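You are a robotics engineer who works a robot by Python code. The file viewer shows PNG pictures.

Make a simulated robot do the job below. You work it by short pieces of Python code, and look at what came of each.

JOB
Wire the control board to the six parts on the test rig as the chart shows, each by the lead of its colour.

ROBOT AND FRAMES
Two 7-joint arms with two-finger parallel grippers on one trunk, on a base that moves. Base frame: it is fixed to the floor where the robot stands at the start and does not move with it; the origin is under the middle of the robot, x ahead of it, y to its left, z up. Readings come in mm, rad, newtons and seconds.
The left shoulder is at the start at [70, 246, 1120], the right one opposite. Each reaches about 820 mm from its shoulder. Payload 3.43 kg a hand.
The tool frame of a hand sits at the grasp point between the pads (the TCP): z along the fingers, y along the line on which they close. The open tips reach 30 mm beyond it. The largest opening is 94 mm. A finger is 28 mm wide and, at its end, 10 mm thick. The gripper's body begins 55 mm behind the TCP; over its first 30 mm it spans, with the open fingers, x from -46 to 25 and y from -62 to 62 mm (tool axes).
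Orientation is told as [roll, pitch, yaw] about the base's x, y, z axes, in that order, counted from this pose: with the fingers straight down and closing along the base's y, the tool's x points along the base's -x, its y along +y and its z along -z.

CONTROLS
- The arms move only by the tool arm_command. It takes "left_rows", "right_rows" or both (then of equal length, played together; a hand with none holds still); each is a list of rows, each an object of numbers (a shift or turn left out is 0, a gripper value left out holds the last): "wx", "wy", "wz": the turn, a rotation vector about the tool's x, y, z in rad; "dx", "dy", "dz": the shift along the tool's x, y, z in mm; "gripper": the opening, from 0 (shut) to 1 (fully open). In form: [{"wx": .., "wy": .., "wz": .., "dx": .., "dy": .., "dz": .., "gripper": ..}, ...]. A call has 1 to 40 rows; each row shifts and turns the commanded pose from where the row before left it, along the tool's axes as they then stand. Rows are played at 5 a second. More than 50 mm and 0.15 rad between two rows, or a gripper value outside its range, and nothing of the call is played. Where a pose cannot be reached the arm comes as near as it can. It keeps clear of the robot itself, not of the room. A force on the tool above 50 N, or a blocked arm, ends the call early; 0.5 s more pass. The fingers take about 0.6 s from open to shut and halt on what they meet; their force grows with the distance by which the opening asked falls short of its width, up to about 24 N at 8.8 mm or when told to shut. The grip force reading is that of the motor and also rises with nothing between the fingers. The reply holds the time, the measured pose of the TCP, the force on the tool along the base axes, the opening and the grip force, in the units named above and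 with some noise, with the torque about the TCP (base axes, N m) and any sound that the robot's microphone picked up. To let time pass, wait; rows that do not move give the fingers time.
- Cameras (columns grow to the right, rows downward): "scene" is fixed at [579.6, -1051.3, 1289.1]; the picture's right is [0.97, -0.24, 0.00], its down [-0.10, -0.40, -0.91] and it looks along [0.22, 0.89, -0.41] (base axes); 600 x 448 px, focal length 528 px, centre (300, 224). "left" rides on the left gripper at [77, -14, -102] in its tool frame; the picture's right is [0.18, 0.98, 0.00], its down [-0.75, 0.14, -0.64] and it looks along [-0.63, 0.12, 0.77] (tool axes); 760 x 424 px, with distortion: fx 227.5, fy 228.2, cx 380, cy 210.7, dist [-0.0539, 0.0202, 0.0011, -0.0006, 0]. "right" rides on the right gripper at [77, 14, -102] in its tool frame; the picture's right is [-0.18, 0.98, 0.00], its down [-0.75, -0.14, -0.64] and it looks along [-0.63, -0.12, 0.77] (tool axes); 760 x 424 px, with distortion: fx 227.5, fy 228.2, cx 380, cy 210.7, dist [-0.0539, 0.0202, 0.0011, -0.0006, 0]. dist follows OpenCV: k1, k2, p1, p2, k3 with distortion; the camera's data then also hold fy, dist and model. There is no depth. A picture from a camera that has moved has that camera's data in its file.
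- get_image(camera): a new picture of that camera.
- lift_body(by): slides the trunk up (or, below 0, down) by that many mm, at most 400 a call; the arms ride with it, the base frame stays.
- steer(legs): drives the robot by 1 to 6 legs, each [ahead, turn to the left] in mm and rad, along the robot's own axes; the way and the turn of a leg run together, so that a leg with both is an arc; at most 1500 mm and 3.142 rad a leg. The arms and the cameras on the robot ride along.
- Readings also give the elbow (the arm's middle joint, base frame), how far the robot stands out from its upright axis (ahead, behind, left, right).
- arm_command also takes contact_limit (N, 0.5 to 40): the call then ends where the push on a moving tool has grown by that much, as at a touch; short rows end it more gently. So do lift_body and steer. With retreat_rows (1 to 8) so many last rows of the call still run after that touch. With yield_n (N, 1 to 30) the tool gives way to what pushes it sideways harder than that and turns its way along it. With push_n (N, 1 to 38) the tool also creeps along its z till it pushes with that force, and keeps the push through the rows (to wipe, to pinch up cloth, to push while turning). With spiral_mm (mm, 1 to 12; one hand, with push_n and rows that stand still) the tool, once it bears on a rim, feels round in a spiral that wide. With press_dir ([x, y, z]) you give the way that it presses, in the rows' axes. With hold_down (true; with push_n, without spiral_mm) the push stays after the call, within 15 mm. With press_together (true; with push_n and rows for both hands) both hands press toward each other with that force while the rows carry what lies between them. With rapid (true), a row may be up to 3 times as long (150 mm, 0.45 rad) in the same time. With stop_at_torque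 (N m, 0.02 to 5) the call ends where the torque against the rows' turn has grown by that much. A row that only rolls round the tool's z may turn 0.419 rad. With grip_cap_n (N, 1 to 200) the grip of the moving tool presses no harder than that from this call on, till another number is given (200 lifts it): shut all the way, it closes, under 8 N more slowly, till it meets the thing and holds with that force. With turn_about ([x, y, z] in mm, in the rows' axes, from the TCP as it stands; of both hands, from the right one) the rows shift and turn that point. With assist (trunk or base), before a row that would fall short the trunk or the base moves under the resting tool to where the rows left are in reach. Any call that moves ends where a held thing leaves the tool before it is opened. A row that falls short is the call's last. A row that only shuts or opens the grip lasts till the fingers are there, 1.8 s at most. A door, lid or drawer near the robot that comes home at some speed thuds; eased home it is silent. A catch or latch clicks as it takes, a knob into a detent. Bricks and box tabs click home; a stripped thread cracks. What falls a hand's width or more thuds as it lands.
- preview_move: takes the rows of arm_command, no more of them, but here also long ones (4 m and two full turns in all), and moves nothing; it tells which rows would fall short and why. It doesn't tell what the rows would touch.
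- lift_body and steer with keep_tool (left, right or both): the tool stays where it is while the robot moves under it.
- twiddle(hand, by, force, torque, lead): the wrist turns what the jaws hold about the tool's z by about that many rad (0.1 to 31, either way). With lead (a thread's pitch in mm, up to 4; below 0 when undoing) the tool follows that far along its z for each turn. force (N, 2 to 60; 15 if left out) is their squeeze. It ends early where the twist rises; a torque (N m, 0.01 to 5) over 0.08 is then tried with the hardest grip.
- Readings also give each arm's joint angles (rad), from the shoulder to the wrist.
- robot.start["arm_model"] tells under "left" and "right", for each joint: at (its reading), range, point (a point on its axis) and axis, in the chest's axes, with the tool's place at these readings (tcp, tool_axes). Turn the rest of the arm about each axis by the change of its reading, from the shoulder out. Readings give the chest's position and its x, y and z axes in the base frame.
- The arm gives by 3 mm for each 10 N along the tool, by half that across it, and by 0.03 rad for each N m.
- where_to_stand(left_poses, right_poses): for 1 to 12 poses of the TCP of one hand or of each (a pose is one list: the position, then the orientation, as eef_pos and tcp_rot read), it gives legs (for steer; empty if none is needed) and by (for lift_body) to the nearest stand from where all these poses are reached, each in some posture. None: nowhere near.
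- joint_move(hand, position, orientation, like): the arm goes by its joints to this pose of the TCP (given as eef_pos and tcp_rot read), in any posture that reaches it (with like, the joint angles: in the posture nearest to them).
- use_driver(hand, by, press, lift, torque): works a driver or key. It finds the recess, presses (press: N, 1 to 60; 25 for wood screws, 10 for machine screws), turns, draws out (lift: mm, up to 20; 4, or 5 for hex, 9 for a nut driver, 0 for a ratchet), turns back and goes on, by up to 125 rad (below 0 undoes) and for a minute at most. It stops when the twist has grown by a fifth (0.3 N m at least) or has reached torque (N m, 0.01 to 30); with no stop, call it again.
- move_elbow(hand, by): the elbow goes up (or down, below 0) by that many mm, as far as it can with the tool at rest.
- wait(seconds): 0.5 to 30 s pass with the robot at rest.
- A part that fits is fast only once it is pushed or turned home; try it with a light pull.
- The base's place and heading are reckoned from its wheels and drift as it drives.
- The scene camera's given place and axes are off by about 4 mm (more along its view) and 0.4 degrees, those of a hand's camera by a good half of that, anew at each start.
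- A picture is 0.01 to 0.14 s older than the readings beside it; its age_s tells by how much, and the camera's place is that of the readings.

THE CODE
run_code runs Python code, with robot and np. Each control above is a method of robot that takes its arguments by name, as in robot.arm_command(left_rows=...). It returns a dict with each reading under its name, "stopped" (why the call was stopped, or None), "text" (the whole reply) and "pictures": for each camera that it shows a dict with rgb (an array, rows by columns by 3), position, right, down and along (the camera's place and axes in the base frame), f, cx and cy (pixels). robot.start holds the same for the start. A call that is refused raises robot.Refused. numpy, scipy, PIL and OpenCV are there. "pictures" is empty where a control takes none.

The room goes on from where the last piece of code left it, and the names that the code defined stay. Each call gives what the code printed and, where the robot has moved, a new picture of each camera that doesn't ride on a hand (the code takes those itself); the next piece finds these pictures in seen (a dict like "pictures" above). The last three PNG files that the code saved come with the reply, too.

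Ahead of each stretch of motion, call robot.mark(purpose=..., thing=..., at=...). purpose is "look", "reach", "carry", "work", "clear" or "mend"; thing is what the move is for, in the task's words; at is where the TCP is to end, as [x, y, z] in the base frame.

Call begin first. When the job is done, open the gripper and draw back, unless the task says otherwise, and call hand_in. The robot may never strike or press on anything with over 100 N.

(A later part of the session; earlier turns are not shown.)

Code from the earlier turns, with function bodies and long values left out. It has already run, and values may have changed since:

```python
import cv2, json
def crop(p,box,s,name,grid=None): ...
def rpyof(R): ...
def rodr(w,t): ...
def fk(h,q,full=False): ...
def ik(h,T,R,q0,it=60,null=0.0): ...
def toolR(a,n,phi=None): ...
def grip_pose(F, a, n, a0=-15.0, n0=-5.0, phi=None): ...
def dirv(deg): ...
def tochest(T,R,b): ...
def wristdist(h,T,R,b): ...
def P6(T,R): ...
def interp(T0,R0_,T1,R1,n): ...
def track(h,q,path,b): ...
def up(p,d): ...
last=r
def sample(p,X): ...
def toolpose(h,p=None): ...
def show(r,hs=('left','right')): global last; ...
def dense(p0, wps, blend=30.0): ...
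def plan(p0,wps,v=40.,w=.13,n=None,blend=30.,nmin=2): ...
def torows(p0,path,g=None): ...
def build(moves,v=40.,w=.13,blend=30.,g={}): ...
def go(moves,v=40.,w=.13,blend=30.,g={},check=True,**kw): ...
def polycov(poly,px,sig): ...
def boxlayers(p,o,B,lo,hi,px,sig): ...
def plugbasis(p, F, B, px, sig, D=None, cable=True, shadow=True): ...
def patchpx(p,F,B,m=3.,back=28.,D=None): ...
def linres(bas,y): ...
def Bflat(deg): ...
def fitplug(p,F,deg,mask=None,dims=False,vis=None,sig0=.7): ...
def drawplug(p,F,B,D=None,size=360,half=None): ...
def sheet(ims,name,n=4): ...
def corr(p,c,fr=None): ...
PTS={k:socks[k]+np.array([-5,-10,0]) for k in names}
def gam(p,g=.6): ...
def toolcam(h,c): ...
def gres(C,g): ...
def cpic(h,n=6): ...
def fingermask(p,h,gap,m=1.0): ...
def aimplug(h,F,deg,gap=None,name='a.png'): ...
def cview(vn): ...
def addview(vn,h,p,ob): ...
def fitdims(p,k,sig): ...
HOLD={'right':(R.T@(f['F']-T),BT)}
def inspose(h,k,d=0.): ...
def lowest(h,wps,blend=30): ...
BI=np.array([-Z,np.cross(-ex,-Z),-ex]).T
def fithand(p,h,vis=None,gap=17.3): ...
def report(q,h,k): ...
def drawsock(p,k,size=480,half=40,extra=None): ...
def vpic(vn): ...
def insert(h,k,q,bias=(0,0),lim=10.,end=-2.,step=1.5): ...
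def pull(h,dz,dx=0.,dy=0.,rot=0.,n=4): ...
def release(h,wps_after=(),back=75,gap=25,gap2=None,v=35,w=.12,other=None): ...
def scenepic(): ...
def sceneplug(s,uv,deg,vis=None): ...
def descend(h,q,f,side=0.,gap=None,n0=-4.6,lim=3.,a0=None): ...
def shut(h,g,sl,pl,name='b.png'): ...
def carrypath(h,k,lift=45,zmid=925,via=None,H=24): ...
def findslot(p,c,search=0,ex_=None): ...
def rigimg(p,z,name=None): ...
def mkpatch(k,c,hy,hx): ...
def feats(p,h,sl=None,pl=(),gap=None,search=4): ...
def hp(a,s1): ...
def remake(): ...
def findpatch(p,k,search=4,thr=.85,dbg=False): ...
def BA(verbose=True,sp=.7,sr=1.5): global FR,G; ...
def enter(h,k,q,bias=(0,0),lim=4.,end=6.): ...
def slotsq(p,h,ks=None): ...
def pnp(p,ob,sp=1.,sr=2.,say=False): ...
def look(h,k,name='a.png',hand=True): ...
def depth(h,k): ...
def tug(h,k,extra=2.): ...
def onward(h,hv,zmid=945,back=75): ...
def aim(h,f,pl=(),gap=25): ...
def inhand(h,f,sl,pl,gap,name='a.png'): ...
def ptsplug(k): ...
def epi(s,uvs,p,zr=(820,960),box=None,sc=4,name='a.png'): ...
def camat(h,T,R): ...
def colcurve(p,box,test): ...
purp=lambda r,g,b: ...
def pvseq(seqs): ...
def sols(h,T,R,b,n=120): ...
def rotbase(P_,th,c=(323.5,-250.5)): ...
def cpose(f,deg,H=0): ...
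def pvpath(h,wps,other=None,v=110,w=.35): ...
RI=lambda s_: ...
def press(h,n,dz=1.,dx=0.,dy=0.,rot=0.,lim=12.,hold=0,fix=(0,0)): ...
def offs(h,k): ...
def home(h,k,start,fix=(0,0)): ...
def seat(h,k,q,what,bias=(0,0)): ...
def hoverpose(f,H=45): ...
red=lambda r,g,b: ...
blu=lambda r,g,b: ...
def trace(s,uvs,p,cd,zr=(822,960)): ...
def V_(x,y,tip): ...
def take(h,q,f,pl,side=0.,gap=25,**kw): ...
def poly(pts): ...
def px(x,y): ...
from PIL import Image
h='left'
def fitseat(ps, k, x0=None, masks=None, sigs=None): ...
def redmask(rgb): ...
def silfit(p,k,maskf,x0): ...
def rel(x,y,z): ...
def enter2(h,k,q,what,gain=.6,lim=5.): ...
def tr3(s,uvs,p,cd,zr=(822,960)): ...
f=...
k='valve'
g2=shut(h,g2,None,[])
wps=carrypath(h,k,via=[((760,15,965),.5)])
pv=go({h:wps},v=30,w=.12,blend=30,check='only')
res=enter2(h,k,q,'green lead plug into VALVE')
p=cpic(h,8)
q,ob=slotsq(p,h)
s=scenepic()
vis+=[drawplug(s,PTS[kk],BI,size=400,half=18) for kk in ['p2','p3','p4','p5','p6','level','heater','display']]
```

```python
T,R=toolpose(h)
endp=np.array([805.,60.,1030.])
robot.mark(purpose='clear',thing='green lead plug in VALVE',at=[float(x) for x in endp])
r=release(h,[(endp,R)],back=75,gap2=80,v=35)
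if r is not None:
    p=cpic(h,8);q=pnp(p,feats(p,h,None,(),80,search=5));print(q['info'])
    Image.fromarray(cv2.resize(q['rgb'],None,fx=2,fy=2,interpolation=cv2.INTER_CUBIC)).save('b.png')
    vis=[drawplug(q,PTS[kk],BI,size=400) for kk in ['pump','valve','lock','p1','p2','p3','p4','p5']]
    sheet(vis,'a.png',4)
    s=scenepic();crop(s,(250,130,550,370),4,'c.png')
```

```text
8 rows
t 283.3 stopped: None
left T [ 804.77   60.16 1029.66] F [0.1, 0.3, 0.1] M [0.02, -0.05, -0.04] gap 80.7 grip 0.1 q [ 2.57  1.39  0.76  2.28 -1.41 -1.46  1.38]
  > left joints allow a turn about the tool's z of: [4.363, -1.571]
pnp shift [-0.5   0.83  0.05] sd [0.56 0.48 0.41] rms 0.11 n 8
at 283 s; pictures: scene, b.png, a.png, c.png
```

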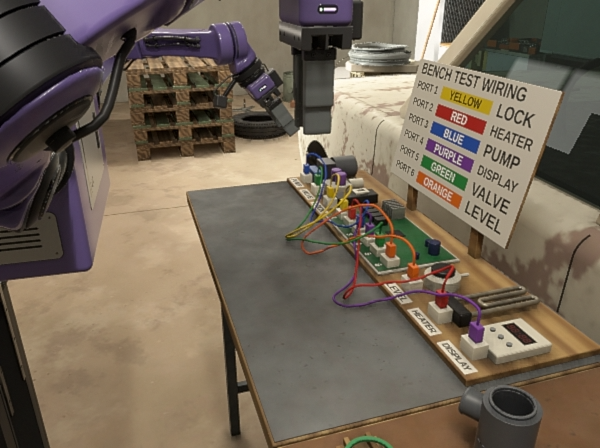

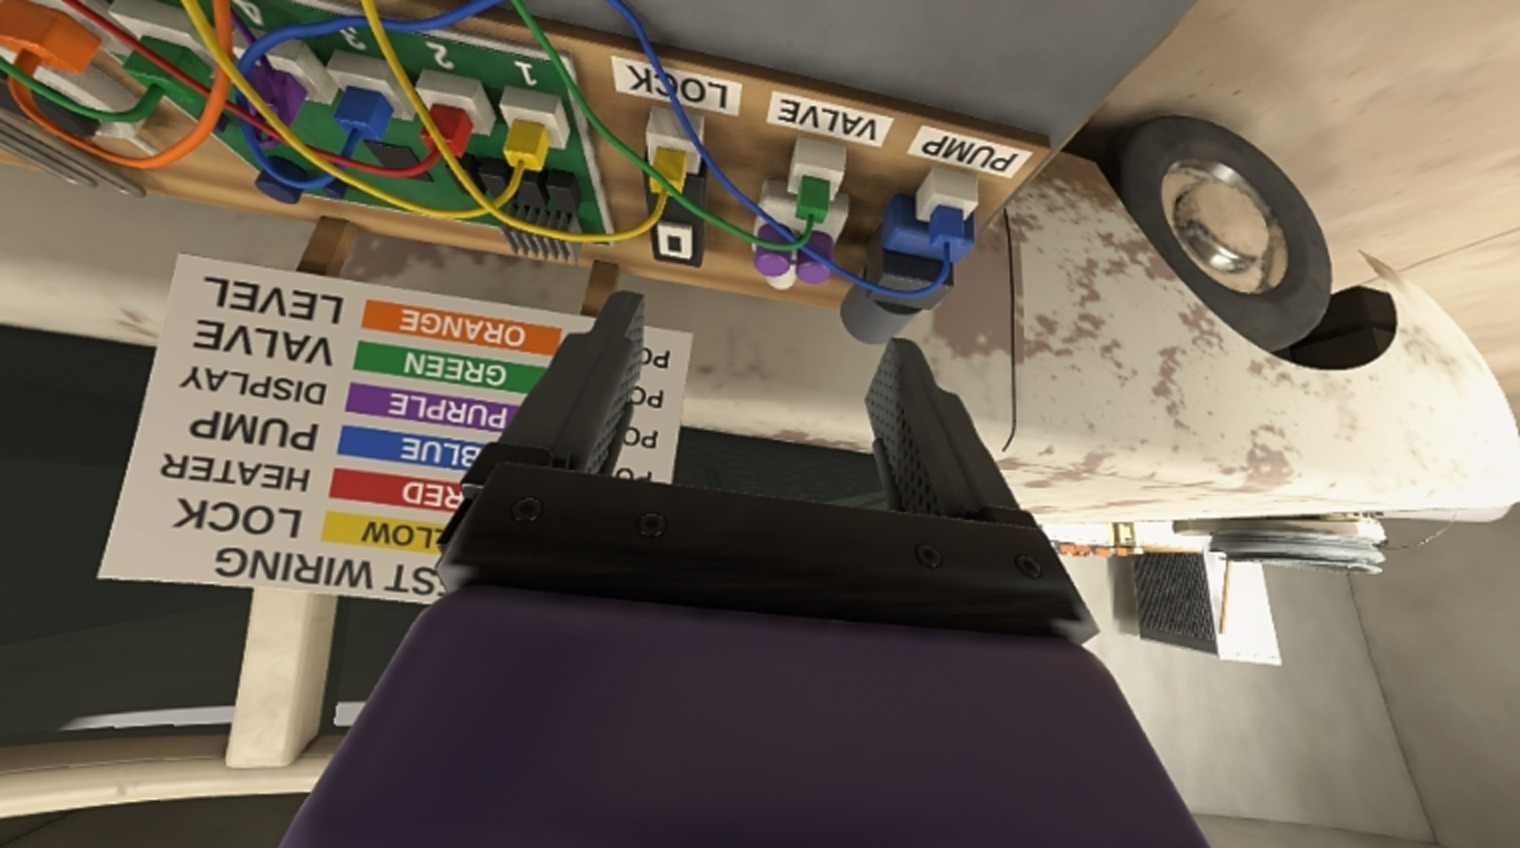

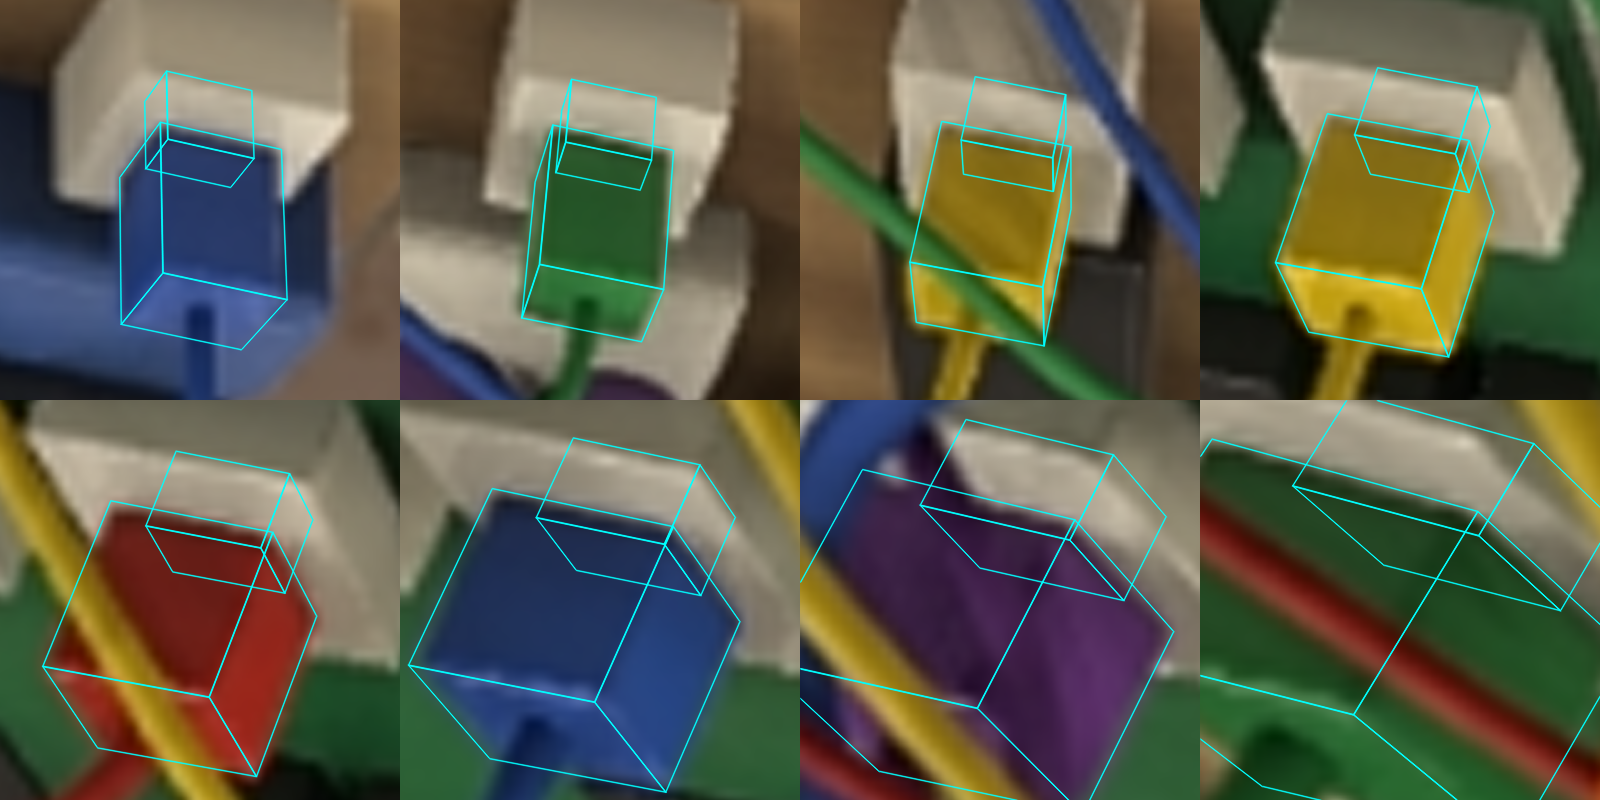

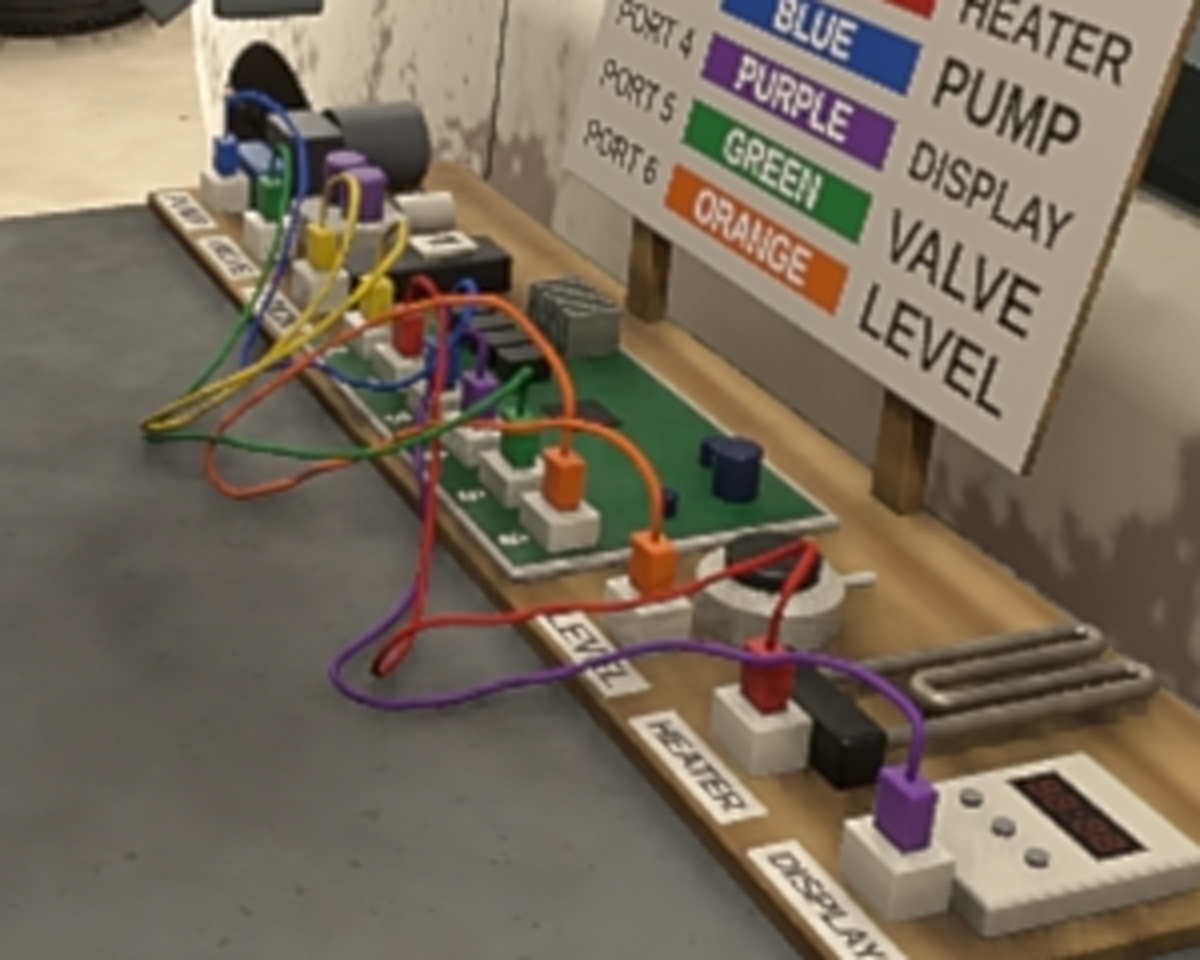

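```python
s0=s;p0=p
r=robot.wait(seconds=5)
s=scenepic();p=cpic(h,8)
for a,b,nm in [(s0,s,'scene'),(p0,p,'left')]:
    d=np.abs(cv2.GaussianBlur(a['rgb'].astype(np.float32),(0,0),1)-cv2.GaussianBlur(b['rgb'].astype(np.float32),(0,0),1)).max(2);print(nm,d.max(),(d>12).sum())
pr=cpic('right',8);qr=pnp(pr,feats(pr,'right',None,(),25,search=4));print(qr['info'])
vis=[drawplug(qr,PTS[kk],BI,size=400,half=16) for kk in ['p4','p5','p6','level']]+[drawplug(s,PTS[kk],BI,size=400,half=18) for kk in ['p5','p6','heater','display']]
sheet(vis,'a.png',4)
crop(qr,(360,20,760,230),4,'b.png')
```

```text
scene 74.5824 307
left 41.225334 5977
pnp shift [ 0.32 -0.29  0.53] sd [0.57 0.77 0.75] rms 0.21 n 7
at 288 s; pictures: scene, a.png, b.png
```

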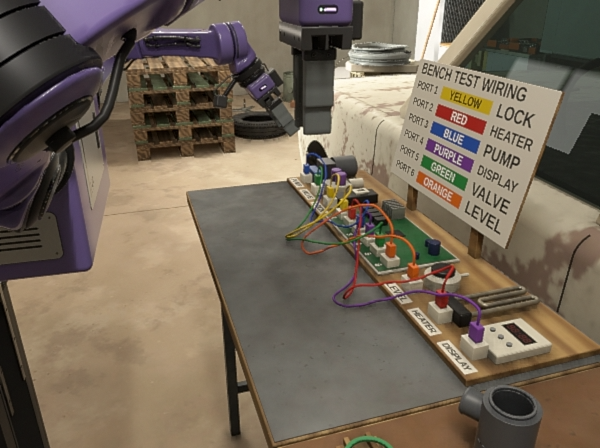

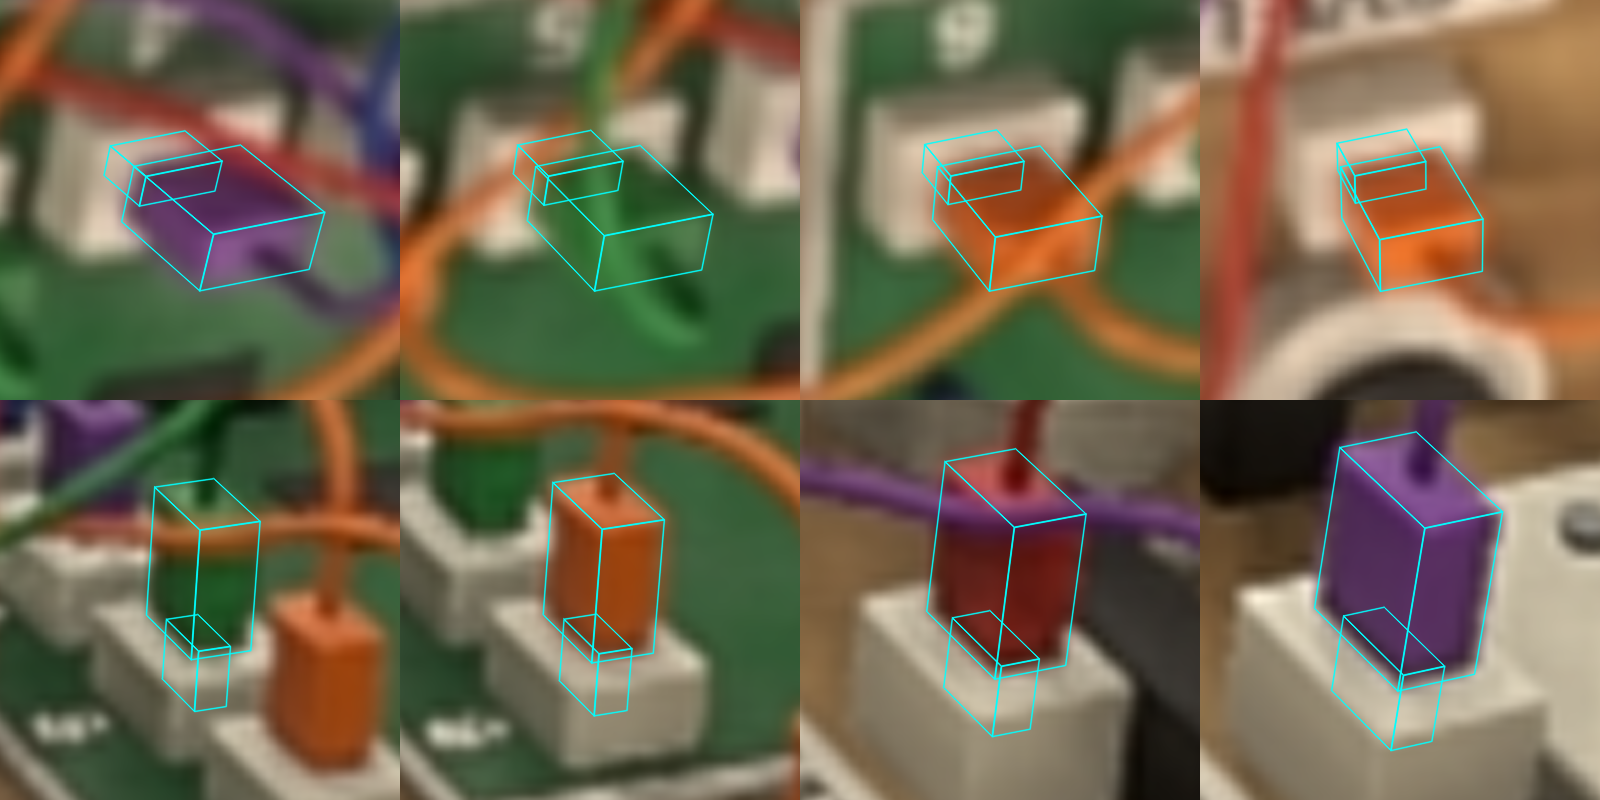

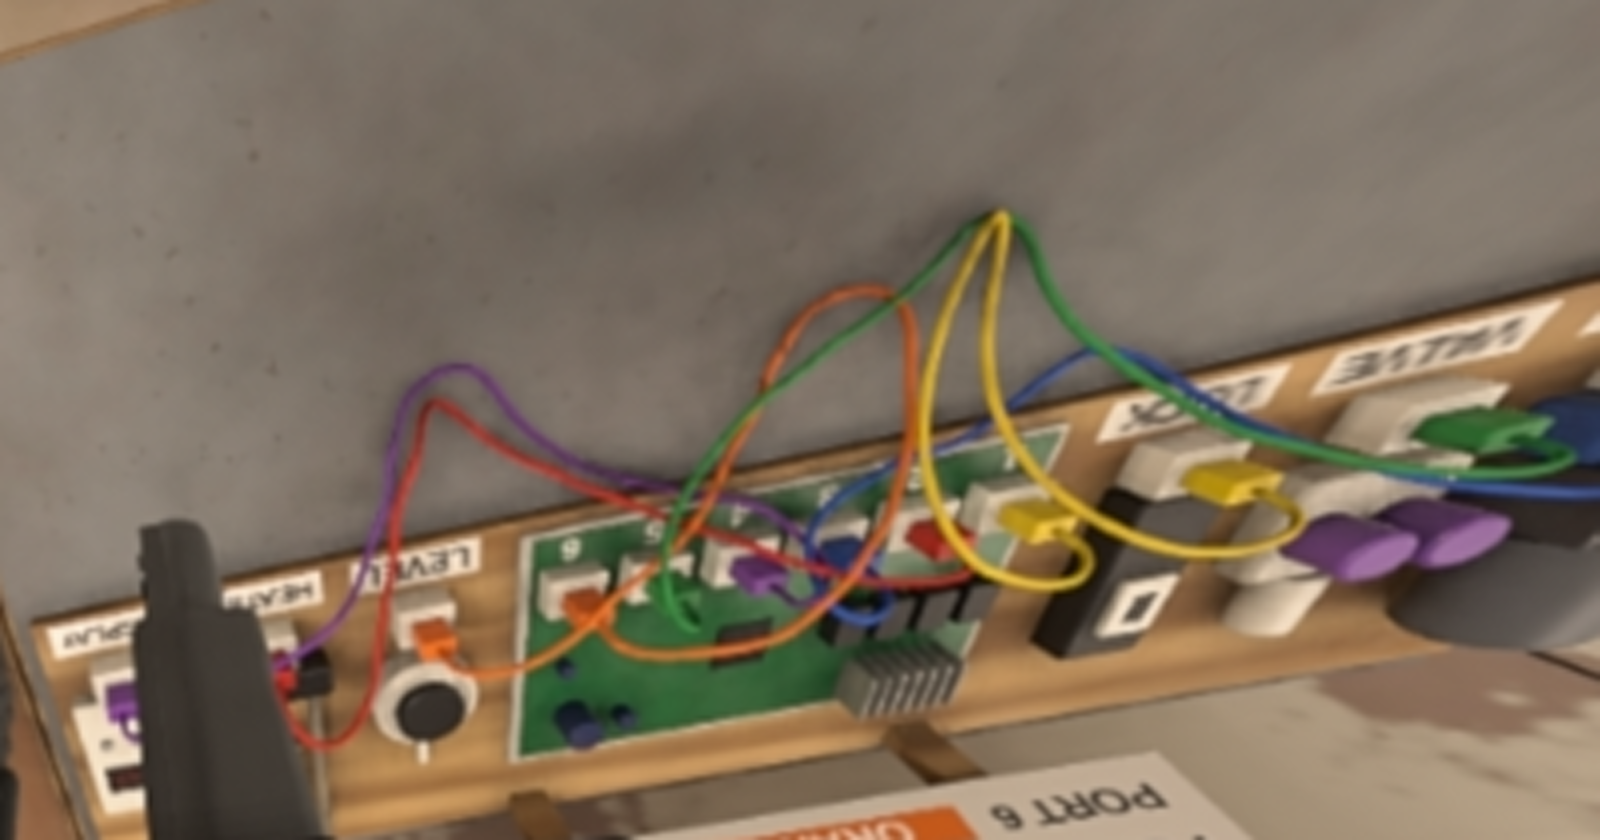

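```python
d=np.abs(cv2.GaussianBlur(s0['rgb'].astype(np.float32),(0,0),1)-cv2.GaussianBlur(s['rgb'].astype(np.float32),(0,0),1)).max(2)
im=s['rgb'].copy();im[d>12]=(255,0,255);Image.fromarray(cv2.resize(im,None,fx=2,fy=2)).save('b.png')
print(p['tool'][0]-p0['tool'][0])
q=pnp(p,feats(p,h,None,(),80,search=5));print(q['info'])
sheet([drawplug(q,PTS[kk],BI,size=400) for kk in ['pump','valve','lock','p1','p2','p3']],'a.png',3)
```

```text
[0.09 0.   0.18]
pnp shift [-0.52  0.93  0.17] sd [0.53 0.47 0.4 ] rms 0.10 n 9
at 288 s; pictures: b.png, a.png
```

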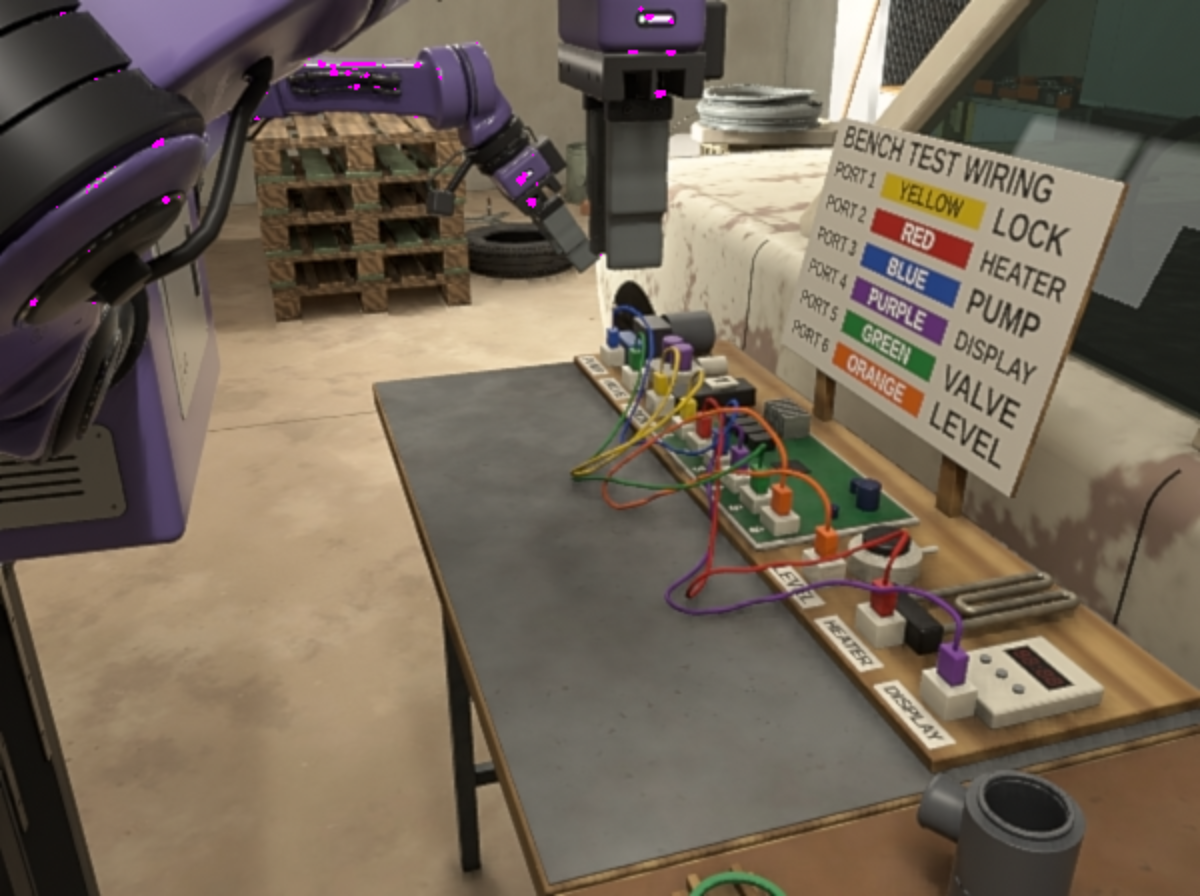

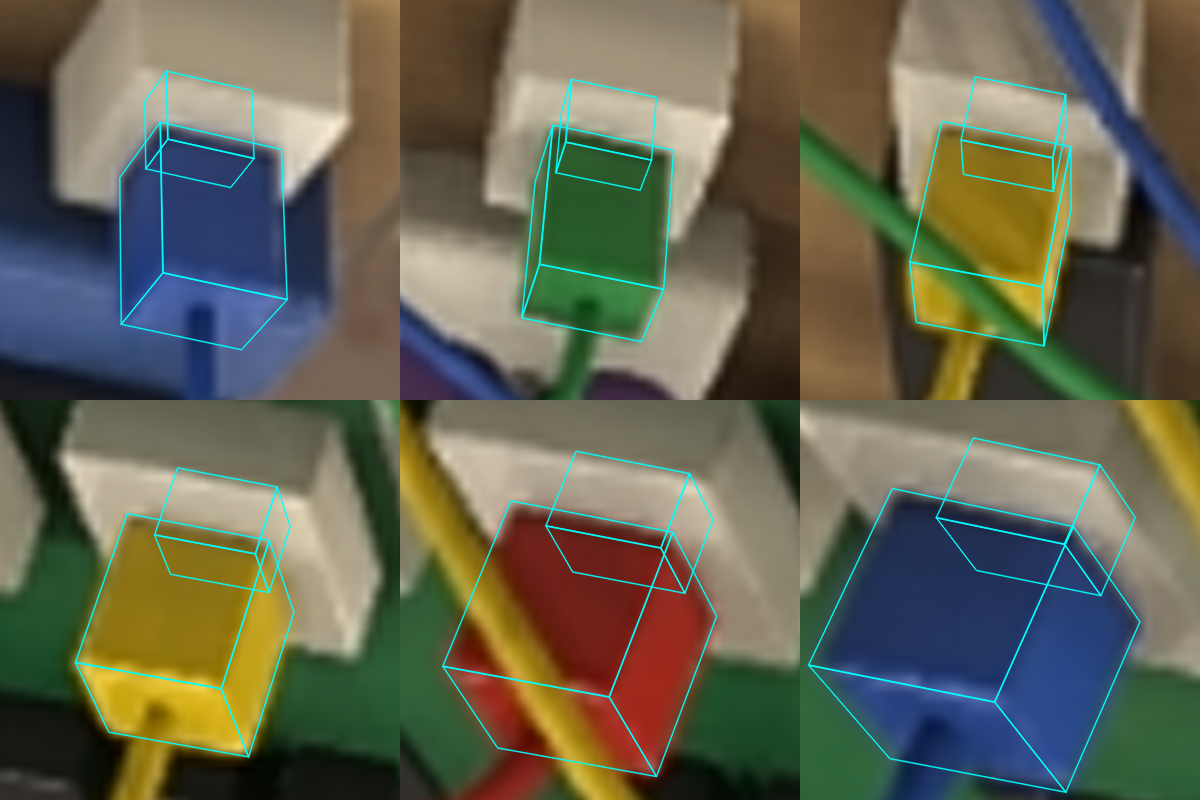

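Request:
hand_in()

```text
Handed in.
```

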